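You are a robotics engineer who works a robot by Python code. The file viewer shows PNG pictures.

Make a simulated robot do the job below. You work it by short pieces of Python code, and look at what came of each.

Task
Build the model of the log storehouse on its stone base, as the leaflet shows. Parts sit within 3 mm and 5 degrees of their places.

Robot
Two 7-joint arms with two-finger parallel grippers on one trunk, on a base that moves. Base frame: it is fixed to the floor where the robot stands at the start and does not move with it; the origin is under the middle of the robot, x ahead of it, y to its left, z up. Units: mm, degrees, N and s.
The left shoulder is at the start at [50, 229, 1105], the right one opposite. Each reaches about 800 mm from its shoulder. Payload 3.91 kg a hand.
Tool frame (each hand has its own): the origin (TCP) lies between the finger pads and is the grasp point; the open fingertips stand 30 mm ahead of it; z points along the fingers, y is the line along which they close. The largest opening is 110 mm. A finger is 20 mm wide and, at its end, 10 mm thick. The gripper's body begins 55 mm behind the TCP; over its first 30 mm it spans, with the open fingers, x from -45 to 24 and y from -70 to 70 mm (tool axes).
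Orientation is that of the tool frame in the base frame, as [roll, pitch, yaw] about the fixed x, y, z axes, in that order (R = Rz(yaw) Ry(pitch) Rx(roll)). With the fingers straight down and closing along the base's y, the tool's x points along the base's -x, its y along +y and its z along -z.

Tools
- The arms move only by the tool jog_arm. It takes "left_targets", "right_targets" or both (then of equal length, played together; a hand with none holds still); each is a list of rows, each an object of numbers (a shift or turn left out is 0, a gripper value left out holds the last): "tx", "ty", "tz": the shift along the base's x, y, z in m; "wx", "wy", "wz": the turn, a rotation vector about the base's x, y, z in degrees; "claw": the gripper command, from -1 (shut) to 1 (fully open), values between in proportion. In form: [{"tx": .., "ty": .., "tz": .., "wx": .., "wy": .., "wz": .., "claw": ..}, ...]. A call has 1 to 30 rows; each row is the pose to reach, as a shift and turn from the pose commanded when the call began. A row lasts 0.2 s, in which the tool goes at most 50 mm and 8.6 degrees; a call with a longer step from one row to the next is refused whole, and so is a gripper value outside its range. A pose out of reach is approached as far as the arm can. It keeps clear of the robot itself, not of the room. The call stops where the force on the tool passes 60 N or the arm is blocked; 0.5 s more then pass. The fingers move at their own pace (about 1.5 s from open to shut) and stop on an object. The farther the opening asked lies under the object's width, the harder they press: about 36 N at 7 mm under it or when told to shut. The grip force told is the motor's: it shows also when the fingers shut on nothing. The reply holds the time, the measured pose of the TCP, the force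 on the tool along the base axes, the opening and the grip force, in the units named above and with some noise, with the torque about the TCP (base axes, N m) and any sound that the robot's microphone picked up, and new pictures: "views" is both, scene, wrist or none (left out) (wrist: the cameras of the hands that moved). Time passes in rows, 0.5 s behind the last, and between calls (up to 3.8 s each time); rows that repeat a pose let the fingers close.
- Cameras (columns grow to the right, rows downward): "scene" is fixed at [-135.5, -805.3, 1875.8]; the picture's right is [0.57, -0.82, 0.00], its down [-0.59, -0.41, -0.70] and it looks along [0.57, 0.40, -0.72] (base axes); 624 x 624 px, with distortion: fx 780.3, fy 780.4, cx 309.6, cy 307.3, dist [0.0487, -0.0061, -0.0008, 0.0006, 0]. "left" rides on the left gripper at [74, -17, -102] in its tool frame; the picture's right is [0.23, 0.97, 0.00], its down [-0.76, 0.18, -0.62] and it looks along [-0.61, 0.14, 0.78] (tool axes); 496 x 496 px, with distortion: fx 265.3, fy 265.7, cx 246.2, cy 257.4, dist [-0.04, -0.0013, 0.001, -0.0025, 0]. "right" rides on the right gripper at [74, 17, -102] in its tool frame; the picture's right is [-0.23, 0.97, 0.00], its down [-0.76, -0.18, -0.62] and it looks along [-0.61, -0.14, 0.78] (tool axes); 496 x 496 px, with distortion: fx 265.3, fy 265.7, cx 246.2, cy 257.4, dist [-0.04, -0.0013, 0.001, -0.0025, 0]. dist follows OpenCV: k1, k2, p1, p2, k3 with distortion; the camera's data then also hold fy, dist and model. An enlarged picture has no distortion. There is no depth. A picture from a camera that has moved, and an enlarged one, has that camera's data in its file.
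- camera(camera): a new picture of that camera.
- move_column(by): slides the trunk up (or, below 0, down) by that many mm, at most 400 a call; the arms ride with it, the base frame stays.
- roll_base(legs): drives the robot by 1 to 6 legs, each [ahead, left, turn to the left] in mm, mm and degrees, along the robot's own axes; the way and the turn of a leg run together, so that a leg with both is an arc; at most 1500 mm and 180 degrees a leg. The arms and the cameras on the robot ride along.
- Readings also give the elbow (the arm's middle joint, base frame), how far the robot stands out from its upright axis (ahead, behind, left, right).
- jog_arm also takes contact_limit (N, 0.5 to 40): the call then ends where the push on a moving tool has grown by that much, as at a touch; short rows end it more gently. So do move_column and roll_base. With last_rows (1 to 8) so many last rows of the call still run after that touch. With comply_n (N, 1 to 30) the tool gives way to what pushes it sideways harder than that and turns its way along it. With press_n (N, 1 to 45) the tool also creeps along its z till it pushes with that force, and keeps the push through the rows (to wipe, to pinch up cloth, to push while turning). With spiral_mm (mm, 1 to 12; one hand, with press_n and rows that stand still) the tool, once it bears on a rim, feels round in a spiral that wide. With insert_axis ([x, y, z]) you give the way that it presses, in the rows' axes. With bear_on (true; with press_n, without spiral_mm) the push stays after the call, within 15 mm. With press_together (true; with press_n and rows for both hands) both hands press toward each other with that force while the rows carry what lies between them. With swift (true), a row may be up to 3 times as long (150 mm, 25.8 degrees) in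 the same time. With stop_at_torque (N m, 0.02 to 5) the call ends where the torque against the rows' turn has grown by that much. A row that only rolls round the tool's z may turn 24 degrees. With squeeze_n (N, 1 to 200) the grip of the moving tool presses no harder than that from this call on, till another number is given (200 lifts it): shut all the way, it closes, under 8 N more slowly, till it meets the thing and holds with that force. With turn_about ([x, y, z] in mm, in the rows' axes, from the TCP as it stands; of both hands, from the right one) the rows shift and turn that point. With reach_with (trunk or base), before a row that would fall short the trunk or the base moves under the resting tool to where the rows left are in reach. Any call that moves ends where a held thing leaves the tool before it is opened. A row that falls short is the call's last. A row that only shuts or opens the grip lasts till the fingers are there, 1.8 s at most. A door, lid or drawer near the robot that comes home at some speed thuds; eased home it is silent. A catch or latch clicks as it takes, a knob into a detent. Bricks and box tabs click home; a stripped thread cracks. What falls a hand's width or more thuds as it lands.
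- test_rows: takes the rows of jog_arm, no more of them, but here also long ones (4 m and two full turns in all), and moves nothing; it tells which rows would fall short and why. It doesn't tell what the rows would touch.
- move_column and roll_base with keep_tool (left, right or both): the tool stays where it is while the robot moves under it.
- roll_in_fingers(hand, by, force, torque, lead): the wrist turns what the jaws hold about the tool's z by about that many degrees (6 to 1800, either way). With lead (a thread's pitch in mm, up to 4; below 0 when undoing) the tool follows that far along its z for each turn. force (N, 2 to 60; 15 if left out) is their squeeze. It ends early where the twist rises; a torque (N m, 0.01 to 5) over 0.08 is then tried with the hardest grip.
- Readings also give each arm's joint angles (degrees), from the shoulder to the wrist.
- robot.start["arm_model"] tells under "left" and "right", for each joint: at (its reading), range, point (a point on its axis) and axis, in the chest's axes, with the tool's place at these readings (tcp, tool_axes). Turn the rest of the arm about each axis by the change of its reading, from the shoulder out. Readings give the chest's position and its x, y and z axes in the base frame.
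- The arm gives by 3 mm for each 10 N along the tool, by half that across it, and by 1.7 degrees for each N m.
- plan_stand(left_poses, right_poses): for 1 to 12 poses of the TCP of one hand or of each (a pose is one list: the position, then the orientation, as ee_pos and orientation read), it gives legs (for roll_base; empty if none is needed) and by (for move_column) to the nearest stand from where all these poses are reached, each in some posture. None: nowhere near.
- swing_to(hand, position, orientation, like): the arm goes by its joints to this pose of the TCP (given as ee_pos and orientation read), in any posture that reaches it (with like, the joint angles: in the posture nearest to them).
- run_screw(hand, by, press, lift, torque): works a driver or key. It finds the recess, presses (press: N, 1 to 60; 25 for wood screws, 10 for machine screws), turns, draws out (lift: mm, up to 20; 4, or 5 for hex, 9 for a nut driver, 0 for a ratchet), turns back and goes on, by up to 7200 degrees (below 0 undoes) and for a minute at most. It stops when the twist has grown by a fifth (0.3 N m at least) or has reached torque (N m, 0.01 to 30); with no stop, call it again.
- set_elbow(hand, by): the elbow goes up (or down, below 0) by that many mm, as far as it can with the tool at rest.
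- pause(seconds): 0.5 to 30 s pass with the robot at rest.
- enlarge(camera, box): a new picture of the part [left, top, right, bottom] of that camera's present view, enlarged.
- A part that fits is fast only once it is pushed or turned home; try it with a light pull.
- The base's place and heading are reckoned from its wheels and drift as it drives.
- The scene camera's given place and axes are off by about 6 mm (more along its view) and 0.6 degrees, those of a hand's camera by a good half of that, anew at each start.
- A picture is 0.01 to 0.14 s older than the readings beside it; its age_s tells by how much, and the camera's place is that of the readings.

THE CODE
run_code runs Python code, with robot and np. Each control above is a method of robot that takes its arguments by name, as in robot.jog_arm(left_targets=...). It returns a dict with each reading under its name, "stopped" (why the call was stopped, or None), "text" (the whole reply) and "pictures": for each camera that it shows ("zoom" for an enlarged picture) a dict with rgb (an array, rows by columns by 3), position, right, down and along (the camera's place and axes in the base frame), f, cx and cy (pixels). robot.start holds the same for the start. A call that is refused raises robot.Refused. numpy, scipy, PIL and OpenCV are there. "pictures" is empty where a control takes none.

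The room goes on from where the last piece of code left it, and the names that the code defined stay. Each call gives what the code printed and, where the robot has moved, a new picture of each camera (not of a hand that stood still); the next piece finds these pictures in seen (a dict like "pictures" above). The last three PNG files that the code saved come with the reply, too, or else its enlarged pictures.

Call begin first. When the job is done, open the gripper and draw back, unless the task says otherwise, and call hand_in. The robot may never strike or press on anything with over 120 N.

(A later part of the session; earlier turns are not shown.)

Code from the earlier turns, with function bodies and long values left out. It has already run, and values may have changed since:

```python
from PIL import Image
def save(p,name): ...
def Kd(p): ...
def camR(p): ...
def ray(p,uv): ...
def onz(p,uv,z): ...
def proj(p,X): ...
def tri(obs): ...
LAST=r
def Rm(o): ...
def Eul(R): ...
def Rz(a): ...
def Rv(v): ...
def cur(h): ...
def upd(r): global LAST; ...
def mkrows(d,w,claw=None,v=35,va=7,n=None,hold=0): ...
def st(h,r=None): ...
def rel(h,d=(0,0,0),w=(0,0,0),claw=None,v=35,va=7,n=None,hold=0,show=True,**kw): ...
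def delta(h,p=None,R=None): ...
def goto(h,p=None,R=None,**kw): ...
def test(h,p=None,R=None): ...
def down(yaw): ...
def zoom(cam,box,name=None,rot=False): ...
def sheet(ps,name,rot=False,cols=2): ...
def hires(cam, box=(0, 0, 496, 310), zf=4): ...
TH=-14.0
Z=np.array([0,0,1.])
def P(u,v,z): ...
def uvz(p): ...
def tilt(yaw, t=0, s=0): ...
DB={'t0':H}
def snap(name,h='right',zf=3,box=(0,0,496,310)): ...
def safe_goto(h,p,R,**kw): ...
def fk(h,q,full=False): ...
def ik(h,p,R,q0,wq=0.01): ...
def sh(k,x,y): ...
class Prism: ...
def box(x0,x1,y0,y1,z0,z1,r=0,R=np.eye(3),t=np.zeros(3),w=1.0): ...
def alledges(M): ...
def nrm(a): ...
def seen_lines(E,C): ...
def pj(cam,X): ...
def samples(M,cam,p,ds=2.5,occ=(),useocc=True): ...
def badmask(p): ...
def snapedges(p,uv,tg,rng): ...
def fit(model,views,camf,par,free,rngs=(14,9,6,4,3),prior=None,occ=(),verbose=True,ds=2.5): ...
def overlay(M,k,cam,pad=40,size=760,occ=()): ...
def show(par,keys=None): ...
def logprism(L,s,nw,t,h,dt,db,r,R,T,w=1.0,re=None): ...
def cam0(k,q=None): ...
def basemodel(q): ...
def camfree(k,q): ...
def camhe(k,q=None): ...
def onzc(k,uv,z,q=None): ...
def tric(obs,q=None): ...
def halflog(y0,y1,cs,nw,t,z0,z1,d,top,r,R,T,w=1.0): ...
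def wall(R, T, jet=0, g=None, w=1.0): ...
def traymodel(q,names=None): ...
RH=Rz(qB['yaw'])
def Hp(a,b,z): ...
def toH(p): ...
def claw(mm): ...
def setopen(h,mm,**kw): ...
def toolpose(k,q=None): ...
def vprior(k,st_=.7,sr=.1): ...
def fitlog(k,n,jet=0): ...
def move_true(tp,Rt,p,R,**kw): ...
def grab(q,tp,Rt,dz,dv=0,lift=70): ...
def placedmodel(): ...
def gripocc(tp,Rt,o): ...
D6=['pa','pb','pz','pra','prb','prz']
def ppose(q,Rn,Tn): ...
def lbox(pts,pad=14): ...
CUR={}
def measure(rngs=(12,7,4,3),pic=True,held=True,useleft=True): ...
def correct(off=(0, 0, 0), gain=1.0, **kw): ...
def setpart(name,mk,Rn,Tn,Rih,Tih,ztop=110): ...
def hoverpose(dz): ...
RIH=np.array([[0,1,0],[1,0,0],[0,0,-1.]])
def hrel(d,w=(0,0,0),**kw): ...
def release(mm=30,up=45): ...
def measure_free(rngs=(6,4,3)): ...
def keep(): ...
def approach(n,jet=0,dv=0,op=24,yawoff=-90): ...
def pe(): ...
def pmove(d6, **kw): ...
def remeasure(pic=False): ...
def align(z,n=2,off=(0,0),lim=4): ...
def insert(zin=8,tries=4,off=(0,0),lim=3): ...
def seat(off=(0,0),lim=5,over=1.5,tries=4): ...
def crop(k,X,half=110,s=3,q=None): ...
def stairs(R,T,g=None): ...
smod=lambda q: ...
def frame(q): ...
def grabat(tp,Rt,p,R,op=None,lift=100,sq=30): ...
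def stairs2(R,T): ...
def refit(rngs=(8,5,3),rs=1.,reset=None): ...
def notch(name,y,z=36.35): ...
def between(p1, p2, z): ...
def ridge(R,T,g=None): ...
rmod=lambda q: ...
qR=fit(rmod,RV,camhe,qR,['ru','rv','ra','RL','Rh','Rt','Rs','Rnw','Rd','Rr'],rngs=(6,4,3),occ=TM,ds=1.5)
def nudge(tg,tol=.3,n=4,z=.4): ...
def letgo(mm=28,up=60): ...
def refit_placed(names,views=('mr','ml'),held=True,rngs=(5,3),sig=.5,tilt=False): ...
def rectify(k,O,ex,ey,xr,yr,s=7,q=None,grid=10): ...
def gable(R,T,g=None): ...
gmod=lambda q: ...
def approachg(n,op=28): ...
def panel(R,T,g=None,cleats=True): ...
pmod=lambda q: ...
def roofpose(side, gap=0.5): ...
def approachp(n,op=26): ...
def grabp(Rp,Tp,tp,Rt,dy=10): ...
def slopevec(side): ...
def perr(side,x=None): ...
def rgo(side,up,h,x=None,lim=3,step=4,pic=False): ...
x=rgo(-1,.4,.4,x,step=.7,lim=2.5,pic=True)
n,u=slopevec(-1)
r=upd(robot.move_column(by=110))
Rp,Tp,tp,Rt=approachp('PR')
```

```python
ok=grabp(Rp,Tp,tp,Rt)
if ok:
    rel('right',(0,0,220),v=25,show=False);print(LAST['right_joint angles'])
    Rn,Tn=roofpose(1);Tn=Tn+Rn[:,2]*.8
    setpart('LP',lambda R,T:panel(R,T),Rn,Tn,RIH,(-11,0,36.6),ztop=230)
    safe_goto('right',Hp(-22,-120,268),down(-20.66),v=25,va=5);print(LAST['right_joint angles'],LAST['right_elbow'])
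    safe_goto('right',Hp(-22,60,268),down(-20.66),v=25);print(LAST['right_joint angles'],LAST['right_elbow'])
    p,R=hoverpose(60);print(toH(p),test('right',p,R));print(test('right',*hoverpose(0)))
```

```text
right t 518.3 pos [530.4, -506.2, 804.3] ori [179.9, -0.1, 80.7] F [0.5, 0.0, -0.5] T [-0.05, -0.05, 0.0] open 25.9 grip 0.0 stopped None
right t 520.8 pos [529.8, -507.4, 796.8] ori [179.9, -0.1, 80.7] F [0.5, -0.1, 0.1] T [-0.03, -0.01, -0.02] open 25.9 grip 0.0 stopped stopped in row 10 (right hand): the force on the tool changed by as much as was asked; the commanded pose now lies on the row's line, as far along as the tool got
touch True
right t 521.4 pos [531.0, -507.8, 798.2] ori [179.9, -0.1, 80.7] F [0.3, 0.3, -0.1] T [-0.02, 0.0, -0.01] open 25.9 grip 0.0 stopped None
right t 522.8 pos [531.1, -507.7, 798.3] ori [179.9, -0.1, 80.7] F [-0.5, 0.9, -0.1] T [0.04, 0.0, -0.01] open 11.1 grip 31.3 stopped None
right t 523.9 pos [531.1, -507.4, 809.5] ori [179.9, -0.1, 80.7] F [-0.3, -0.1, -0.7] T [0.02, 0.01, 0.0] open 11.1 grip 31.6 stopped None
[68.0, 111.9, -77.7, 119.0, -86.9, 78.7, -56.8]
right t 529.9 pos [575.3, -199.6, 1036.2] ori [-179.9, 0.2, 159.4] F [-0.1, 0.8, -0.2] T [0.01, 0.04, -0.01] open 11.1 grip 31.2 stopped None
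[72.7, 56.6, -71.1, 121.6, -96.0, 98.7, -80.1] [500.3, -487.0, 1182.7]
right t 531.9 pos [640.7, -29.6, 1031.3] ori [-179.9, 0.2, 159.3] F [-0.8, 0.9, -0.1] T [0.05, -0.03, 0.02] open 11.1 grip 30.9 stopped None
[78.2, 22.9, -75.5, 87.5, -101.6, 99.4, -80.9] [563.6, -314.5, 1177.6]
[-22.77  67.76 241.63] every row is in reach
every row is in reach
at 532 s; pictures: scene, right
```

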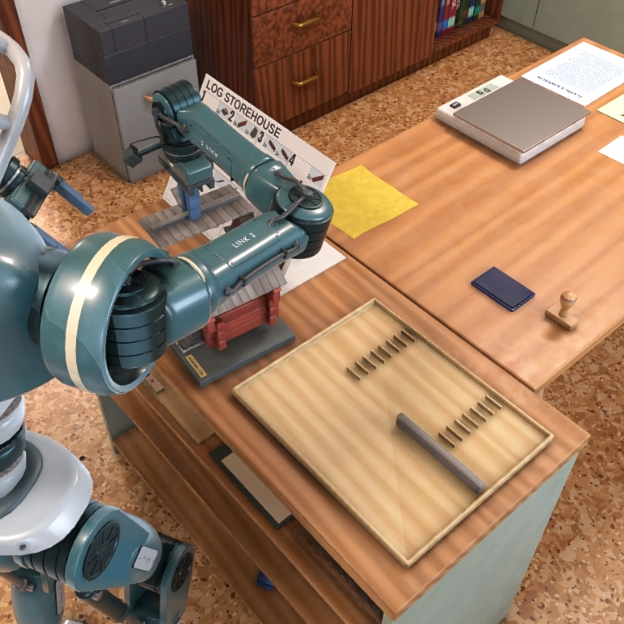

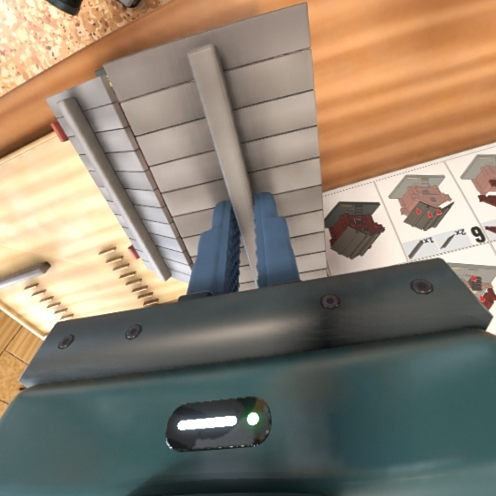

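```python
goto('right',*hoverpose(65),v=10,va=4,contact_limit=6);print(LAST['right_joint angles'],LAST['right_elbow'])
n,u=slopevec(1);p,R=hoverpose(0);goto('right',p+RH@(n*40+u*2),R,v=10,contact_limit=4);print(LAST['right_joint angles'],LAST['right_elbow'],LAST['chest position'])
measure(rngs=(16,10,5,3));print(perr(1))
```

```text
right t 534.2 pos [644.3, -24.2, 1015.9] ori [-147.0, -0.2, 158.7] F [-0.6, -0.4, -2.0] T [-0.01, -0.03, 0.01] open 11.1 grip 31.1 stopped None
[88.3, 0.1, -101.1, 51.2, -85.1, 113.4, -91.9] [548.5, -190.5, 1225.3]
right t 536.1 pos [651.1, -5.4, 983.3] ori [-146.6, 0.1, 158.7] F [-0.3, 0.7, -0.7] T [0.06, -0.01, -0.01] open 11.1 grip 31.1 stopped None
[85.3, -7.4, -105.5, 38.3, -85.5, 110.3, -97.3] [532.5, -156.1, 1203.4] [145.2, -92.4, 1235.1]
fit {'mr': (85, 1.1), 'ml': (163, 0.46)}
part - place: [-0.13 19.03 33.8  -0.13 -0.33 -0.12] sd [0.03 0.08 0.06 0.11 0.05 0.05] inhand [-8.69 -0.03 38.51] tcp read-true [-1.14 -1.24 -0.01]
[-0.13  2.71 38.7  -0.13 -0.33 -0.12]
at 537 s; pictures: scene, right, a.png
```

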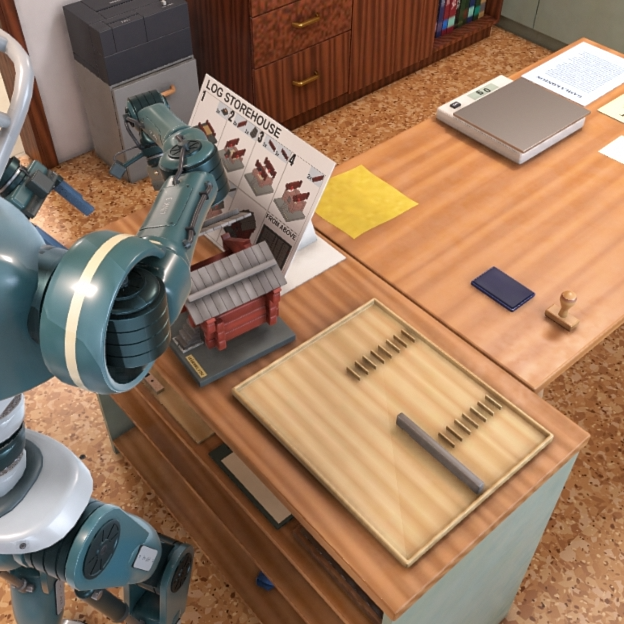

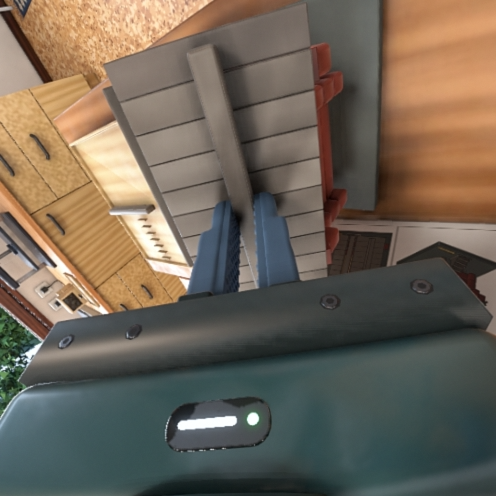

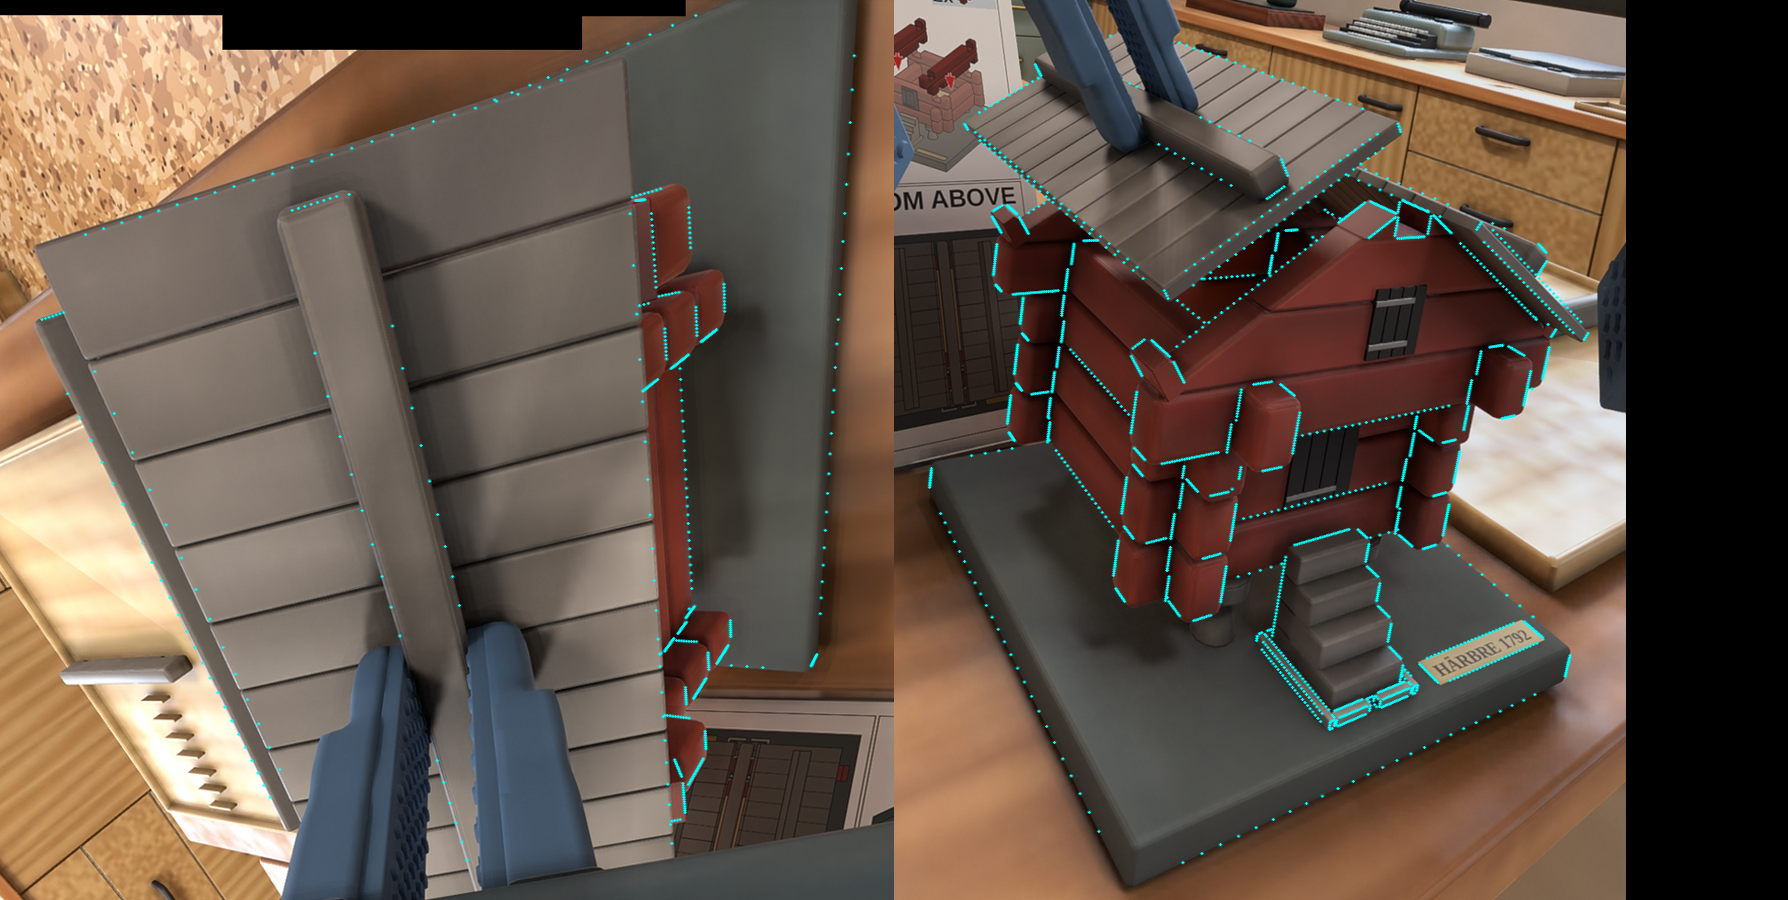

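```python
def joint(rngs=(8,5,3),held=True,pic=True):
    mk,Rn,Tn=CUR['mk'],CUR['Rn'],CUR['Tn'];q=dict(CUR['q']);S=placedmodel();occ=gripocc(CUR['tp'],CUR['Rt'],LAST['right_opening'])
    pr=vprior('mr',1.,.12);pr.update(vprior('ml',2.5,.3));pr.update({k:2. for k in D6[:3]});pr.update({k:1. for k in D6[3:]})
    mod=lambda q:S+mk(*ppose(q,Rn,Tn))
    q=fit(mod,['mr','ml'],camhe,q,list(pr),rngs=rngs,prior=pr,occ=occ,ds=2.5)
    tp,Rt=toolpose('mr',q);Rp,Tp=ppose(q,Rn,Tn);CUR.update(Rp=Rp,Tp=Tp,tp=tp,Rt=Rt,q=q)
    if held: CUR.update(Rih=Rt.T@Rp,Tih=Rt.T@(Tp-tp))
    print('joint:',pe(),'inhand',CUR['Tih'],'cam corr',np.array([q['mr'+n] for n in ('tx','ty','tz','rx','ry','rz')]))
    if pic: sheet([overlay(mod(q),'mr',camhe('mr',q),size=900,occ=occ),overlay(mod(q),'ml',camhe('ml',q),size=900,occ=occ).rotate(180)],'a.png')
    return pe()
print(np.array([CUR['q']['mr'+n] for n in ('tx','ty','tz','rx','ry','rz')]))
joint((10,8,5,3));print(perr(1))
```

```text
[ 1.62  1.23  1.2  -0.14  0.07  0.11]
fit {'mr': (262, 0.36), 'ml': (1028, 0.37)}
joint: [-0.48 19.27 33.83 -0.01 -0.32 -0.27] inhand [-8.32  0.11 36.34] cam corr [ 0.92 -0.15 -0.23 -0.12 -0.1  -0.05]
[-0.48  2.53 38.85 -0.01 -0.32 -0.27]
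at 537 s; pictures: a.png
```

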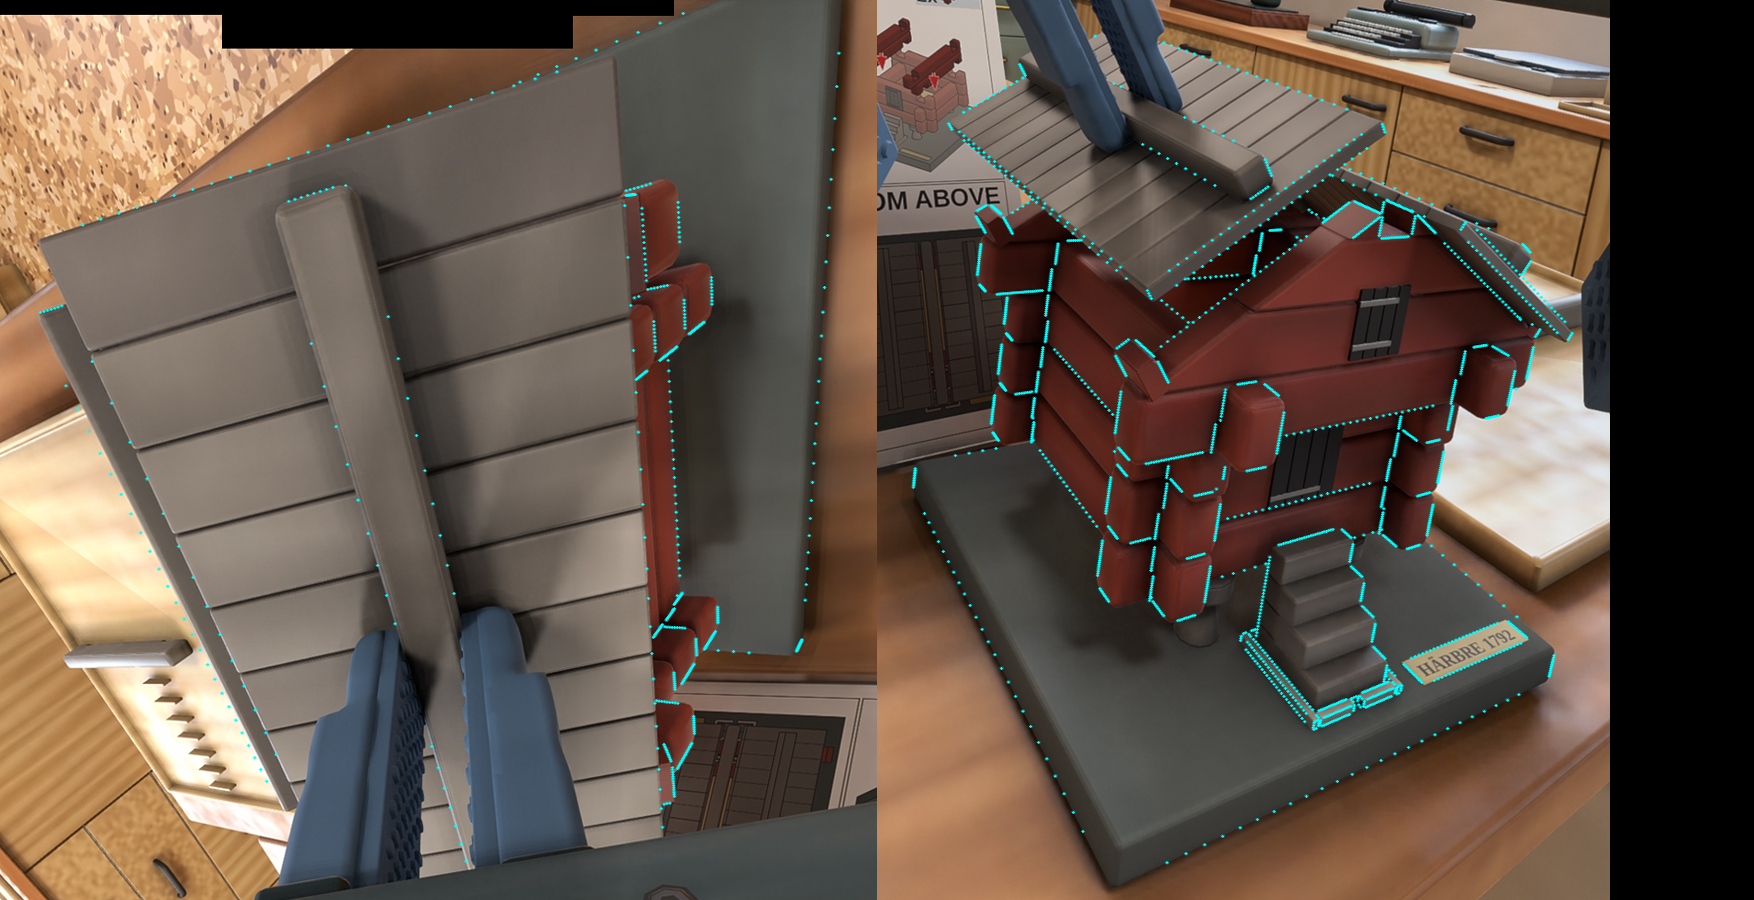

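```python
def remeasure(pic=False):
    Rih,Tih=CUR['Rih'].copy(),CUR['Tih'].copy()
    measure(rngs=(5,3),pic=False);return joint((8,5,3),pic=pic)
x=rgo(1,1.8,14,step=5);x=rgo(1,1.5,3.5,x,step=1.5,lim=2.5,pic=True)
```

```text
fit {'mr': (87, 0.66), 'ml': (136, 0.43)}
part - place: [-0.7   7.66 12.13 -0.23  0.19 -0.26] sd [0.02 0.06 0.06 0.13 0.05 0.05] inhand [-8.22  0.29 37.54] tcp read-true [-1.88 -0.44 -1.67]
fit {'mr': (352, 0.5), 'ml': (934, 0.33)}
joint: [-0.96  7.69 12.07 -0.41  0.05 -0.25] inhand [-8.26  0.12 37.  ] cam corr [ 1.22  0.    0.52 -0.12  0.    0.05]
   along, up-slope, normal: [-0.96  0.23 14.31 -0.41  0.05 -0.25] F [ 0.05  0.27 -0.71]
fit {'mr': (89, 0.81), 'ml': (164, 0.5)}
part - place: [-0.06  0.73  4.24 -0.11  0.24  0.37] sd [0.02 0.06 0.06 0.11 0.04 0.04] inhand [-8.21  0.2  37.45] tcp read-true [-0.71 -0.33 -0.51]
fit {'mr': (359, 0.46), 'ml': (965, 0.37)}
joint: [-0.14  1.01  4.22 -0.22  0.22  0.24] inhand [-8.26  0.08 36.92] cam corr [ 1.48  0.64  0.59 -0.1  -0.02  0.11]
   along, up-slope, normal: [-0.14  1.48  4.08 -0.22  0.22  0.24] F [-0.11 -0.11 -0.61]
at 542 s; pictures: scene, right, a.png
```

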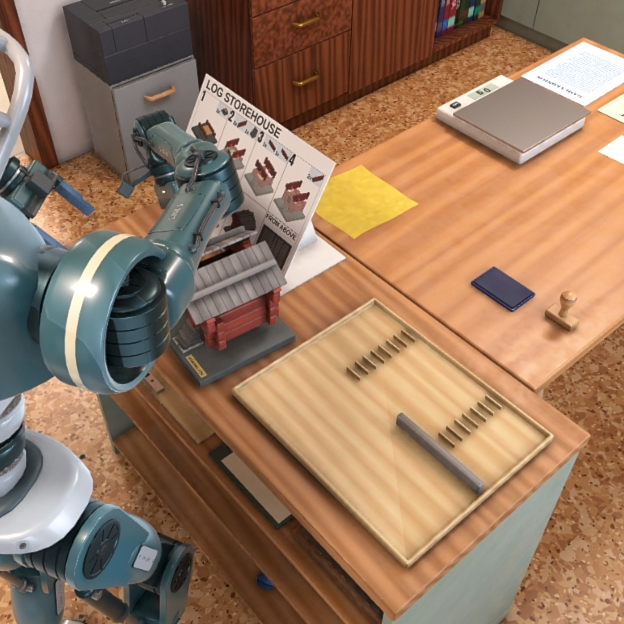

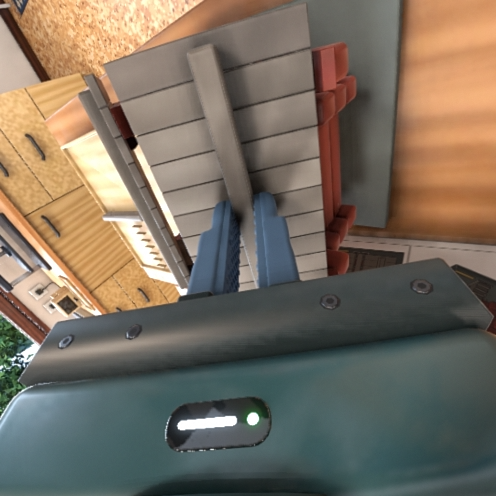

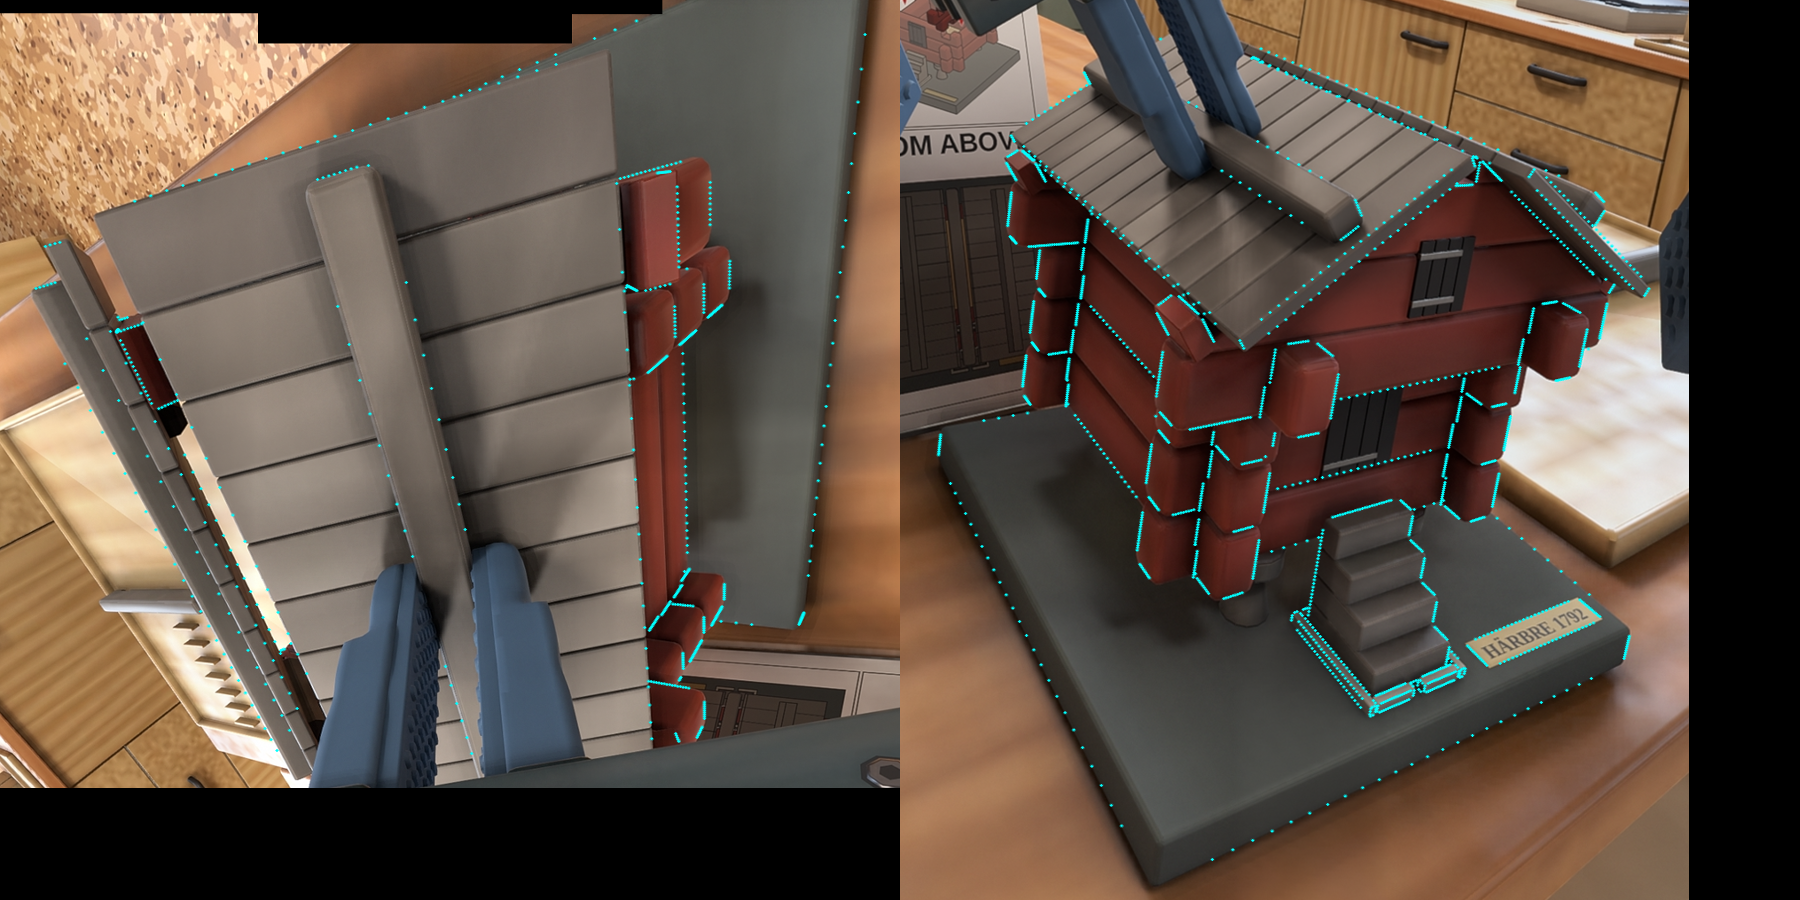

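```python
x=rgo(1,.4,-.6,x,step=.7,lim=2.5,pic=True)
```

```text
fit {'mr': (89, 0.49), 'ml': (148, 0.63)}
part - place: [-0.14  0.01  0.41  0.09  0.08  0.23] sd [0.02 0.07 0.06 0.11 0.05 0.05] inhand [-8.24 -0.03 37.25] tcp read-true [-0.84 -0.45  0.48]
fit {'mr': (365, 0.45), 'ml': (957, 0.34)}
joint: [-0.2   0.1   0.44  0.15  0.1   0.21] inhand [-8.26  0.06 37.01] cam corr [ 1.66  0.75  1.14 -0.18  0.05  0.01]
   along, up-slope, normal: [-0.2   0.16  0.42  0.15  0.1   0.21] F [0.02 0.5  1.83]
at 544 s; pictures: scene, right, a.png
```

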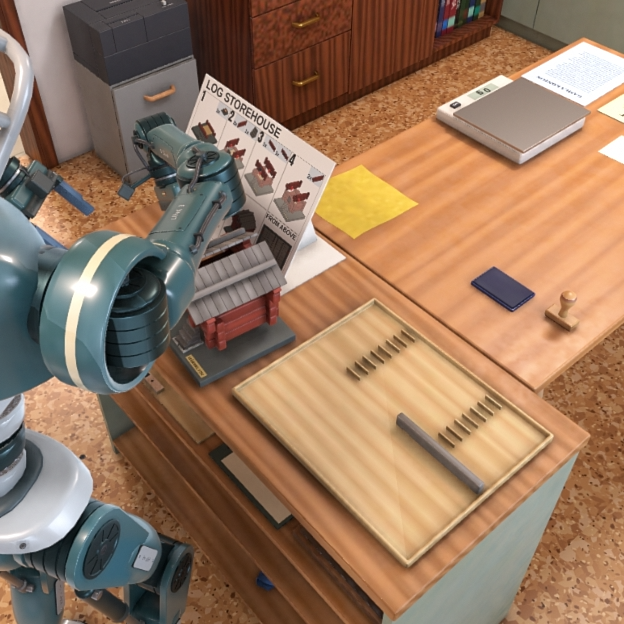

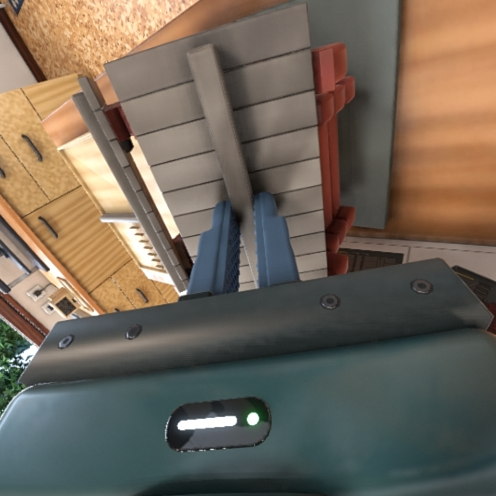

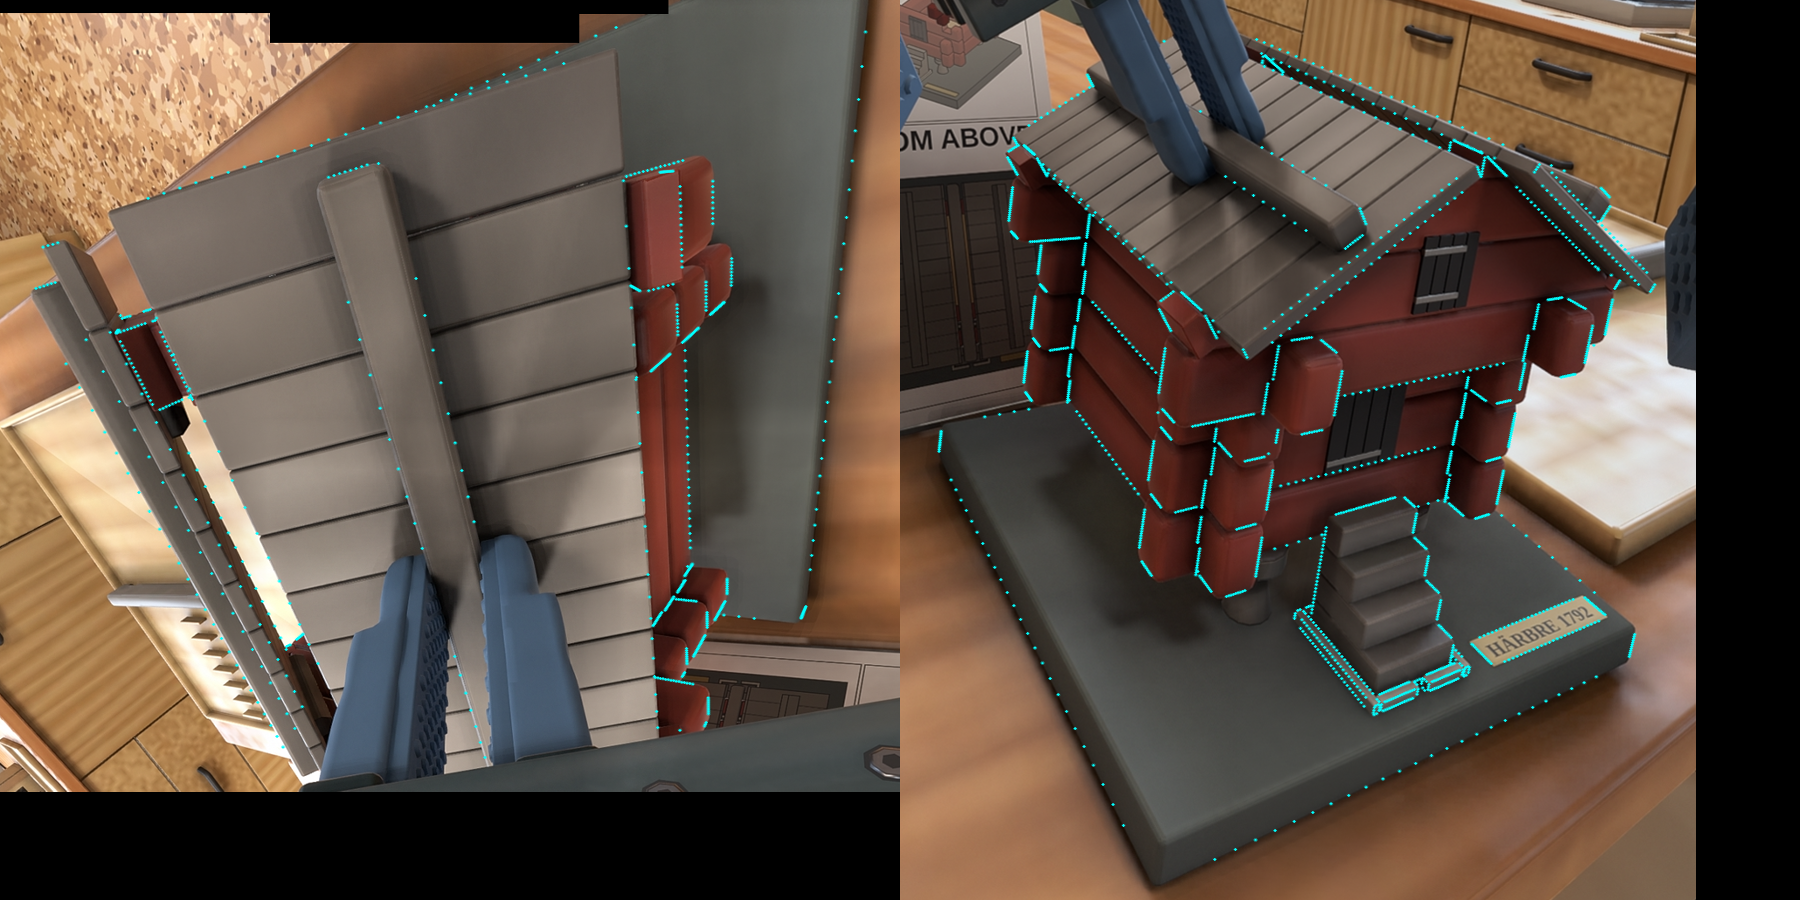

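```python
setopen('right',22)
n,u=slopevec(1);hrel(n*22+np.array([0,0,18]),v=8,contact_limit=4)
keep()
goto('right',Hp(-22,30,265),down(-20.66),v=12,va=4,claw=claw(60))
goto('right',Hp(-20,0,265),down(-20.66),v=12)
measure(rngs=(8,5,3),held=False);joint(held=False);print(perr(1));keep()
refit_placed(['S2R','S2L','BG','FG','RP','LP'],held=False,tilt=True,rngs=(6,4,3))
im=DB['ml']['rgb'];Image.fromarray((255*(im/255.)**.7).astype(np.uint8)).rotate(180).save('b.png')
```

```text
right t 544.6 pos [644.0, -24.3, 947.4] ori [-146.9, -0.2, 159.2] F [0.1, -0.1, 0.5] T [-0.01, 0.02, 0.02] open 22.2 grip 0.1 stopped None
right t 546.6 pos [648.3, -11.4, 984.4] ori [-146.9, -0.2, 159.2] F [-0.1, -0.3, -0.9] T [-0.02, 0.0, -0.02] open 22.2 grip 0.2 stopped None
right t 548.8 pos [631.8, -59.0, 1031.0] ori [-179.8, 0.1, 159.1] F [0.4, -0.3, -0.1] T [0.01, -0.06, 0.01] open 59.9 grip 0.0 stopped None
right t 549.7 pos [621.8, -87.8, 1032.0] ori [-179.9, 0.1, 159.1] F [0.8, -0.4, 0.9] T [0.0, 0.02, 0.0] open 59.9 grip 0.1 stopped None
fit {'mr': (150, 0.73), 'ml': (195, 0.5)}
part - place: [-0.07 -0.09  0.28  0.38  0.05  0.23] sd [0.04 0.04 0.05 0.08 0.04 0.04] inhand [-8.26  0.06 37.01] tcp read-true [-0.66  0.77 -0.2 ]
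fit {'mr': (721, 0.6), 'ml': (1225, 0.39)}
joint: [-0.05 -0.11  0.25  0.35  0.05  0.22] inhand [-8.26  0.06 37.01] cam corr [ 0.78 -0.53 -0.1  -0.02 -0.08 -0.08]
[-0.05  0.24  0.15  0.35  0.05  0.22]
fit {'mr': (575, 0.41), 'ml': (1024, 0.3)}
S2R moved [-0.02 -0.06  0.04  0.02  0.03  0.02] now [ -0.09 -55.67  73.84] [-0.02  0.26 89.45]
S2L moved [ 0.12  0.17  0.03  0.02 -0.04 -0.03] now [ 0.83 54.55 73.63] [-0.05 -0.2  89.42]
BG moved [-0.47  0.39 -0.14  0.11 -0.05 -0.1 ] now [55.01 -0.39 97.81] [ 0.06  0.   -0.2 ]
FG moved [-0.17  0.27 -0.03  0.3  -0.08  0.17] now [-79.8    1.    97.77] [-0.05  0.18 -0.16]
RP moved [ 0.08  0.9  -0.01  0.09  0.02 -0.04] now [-12.12 -47.06 151.44] [ -0.02 -33.22  89.43]
LP moved [ 0.08  0.21 -0.07 -0.19 -0.09  0.07] now [-11.92  47.58 151.16] [-0.01 33.14 89.47]
at 551 s; pictures: scene, right, a.png, b.png
```

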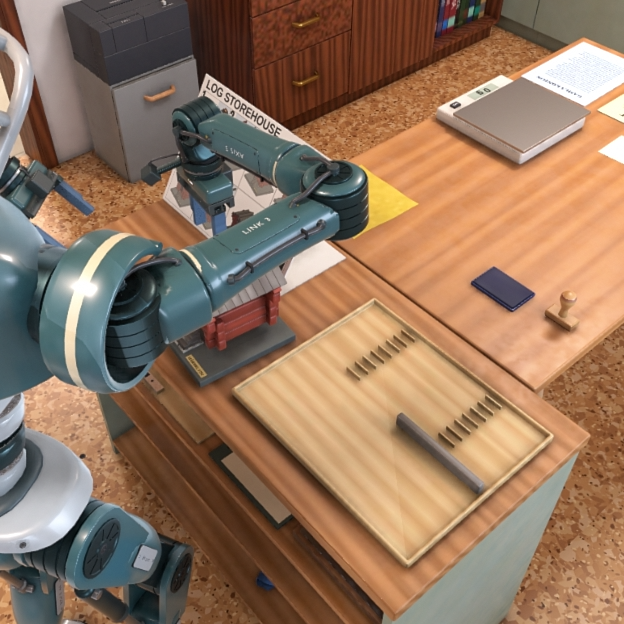

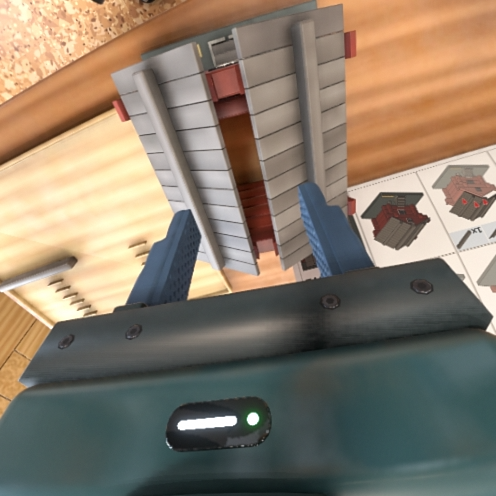

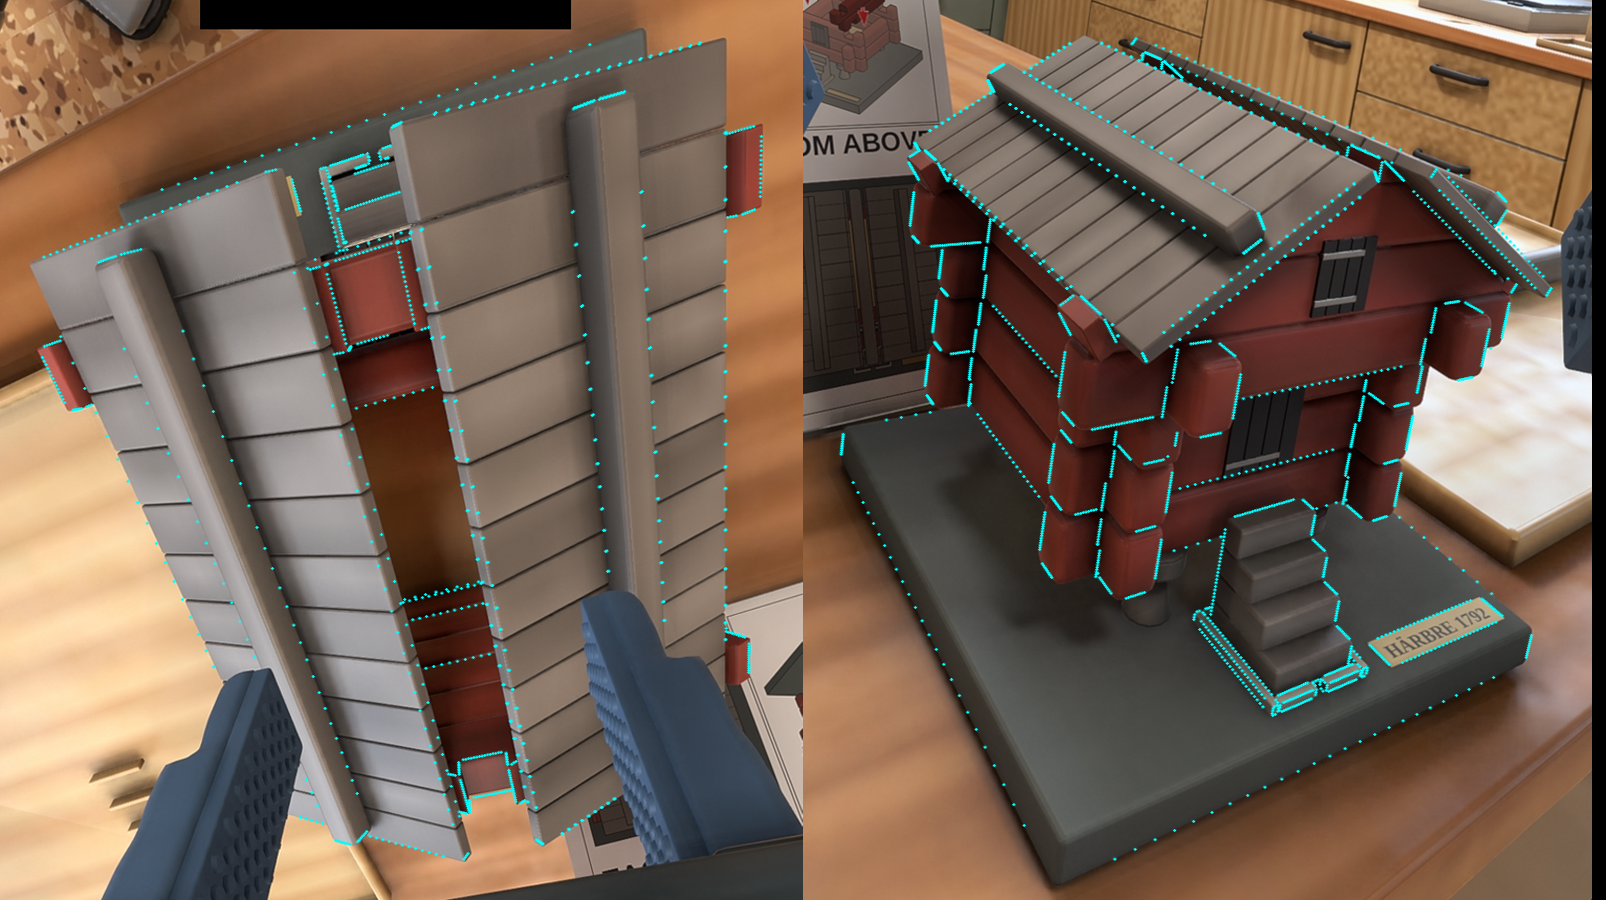

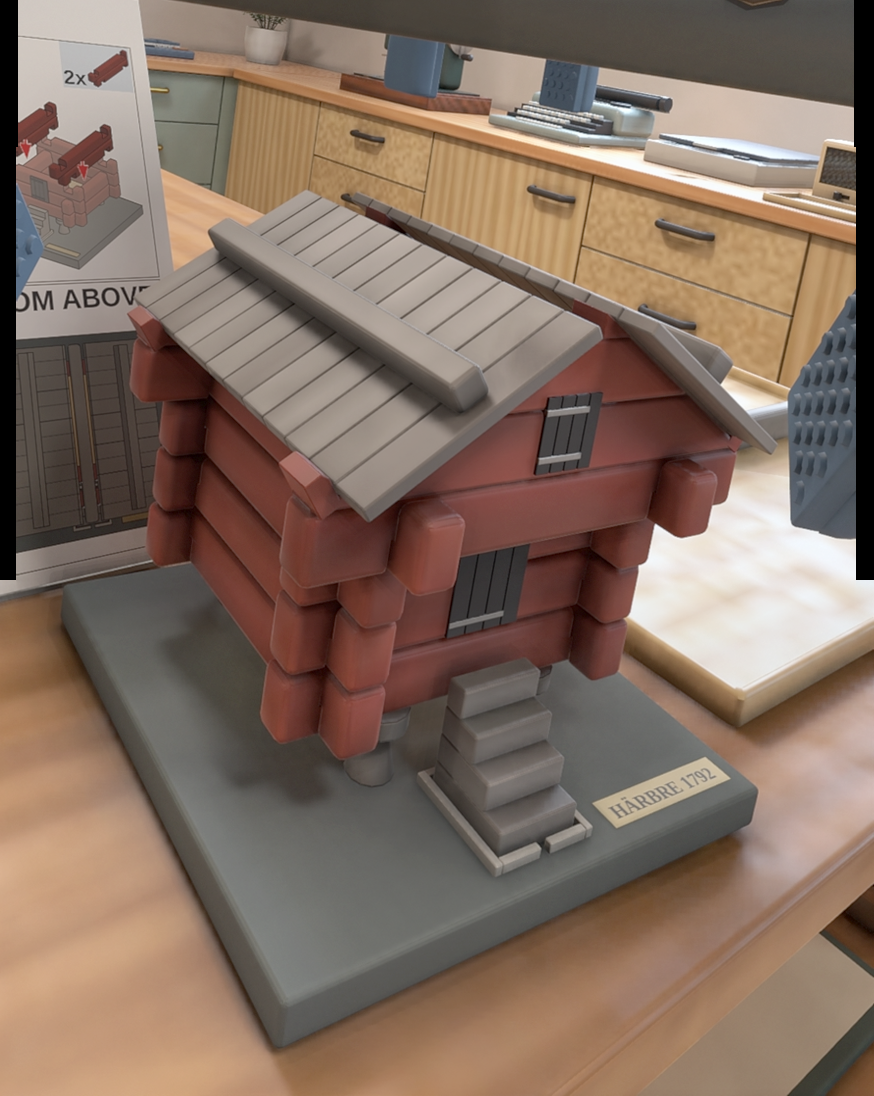

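```python
goto('right',P(680,-200,1030),down(-50),v=25,show=False,claw=claw(24))
Rp=Rz(TH+qR['ra']);Tp=P(qR['ru'],qR['rv'],754)
goto('right',Tp+Z*170,Rp@RIH.T,v=30,show=False)
goto('right',Tp+Z*80,Rp@RIH.T,v=20)
snap('g1');tp,Rt=toolpose('g1');q=dict(x=Tp[0],y=Tp[1],z=Tp[2],a=TH+qR['ra'])
mod=lambda q:ridge(Rz(q['a']),np.array([q['x'],q['y'],q['z']]))
q=fit(mod,['g1'],camhe,q,['x','y','z','a'],rngs=(18,12,6,3),prior={'z':1.},occ=gripocc(tp,Rt,24));show(q);print(tp)
overlay(mod(q),'g1',camhe('g1',q)).save('a.png')
```

```text
right t 556.6 pos [609.9, -572.4, 833.3] ori [179.8, 0.4, 75.7] F [0.3, -0.3, 0.2] T [-0.01, 0.01, -0.01] open 24.4 grip 0.2 stopped None
g1 tcp uvz [ 729.97 -407.92  833.1 ] ori [179.8   0.4  75.7] cam in tool [  72.89   17.82 -101.35] chest [145.5, -92.1, 1234.0]
fit {'g1': (64, 0.27)}
{'x': 612.43, 'y': -566.65, 'z': 752.81, 'a': -14.55}
[ 609.63 -573.68  833.31]
at 557 s; pictures: scene, right, a.png
```

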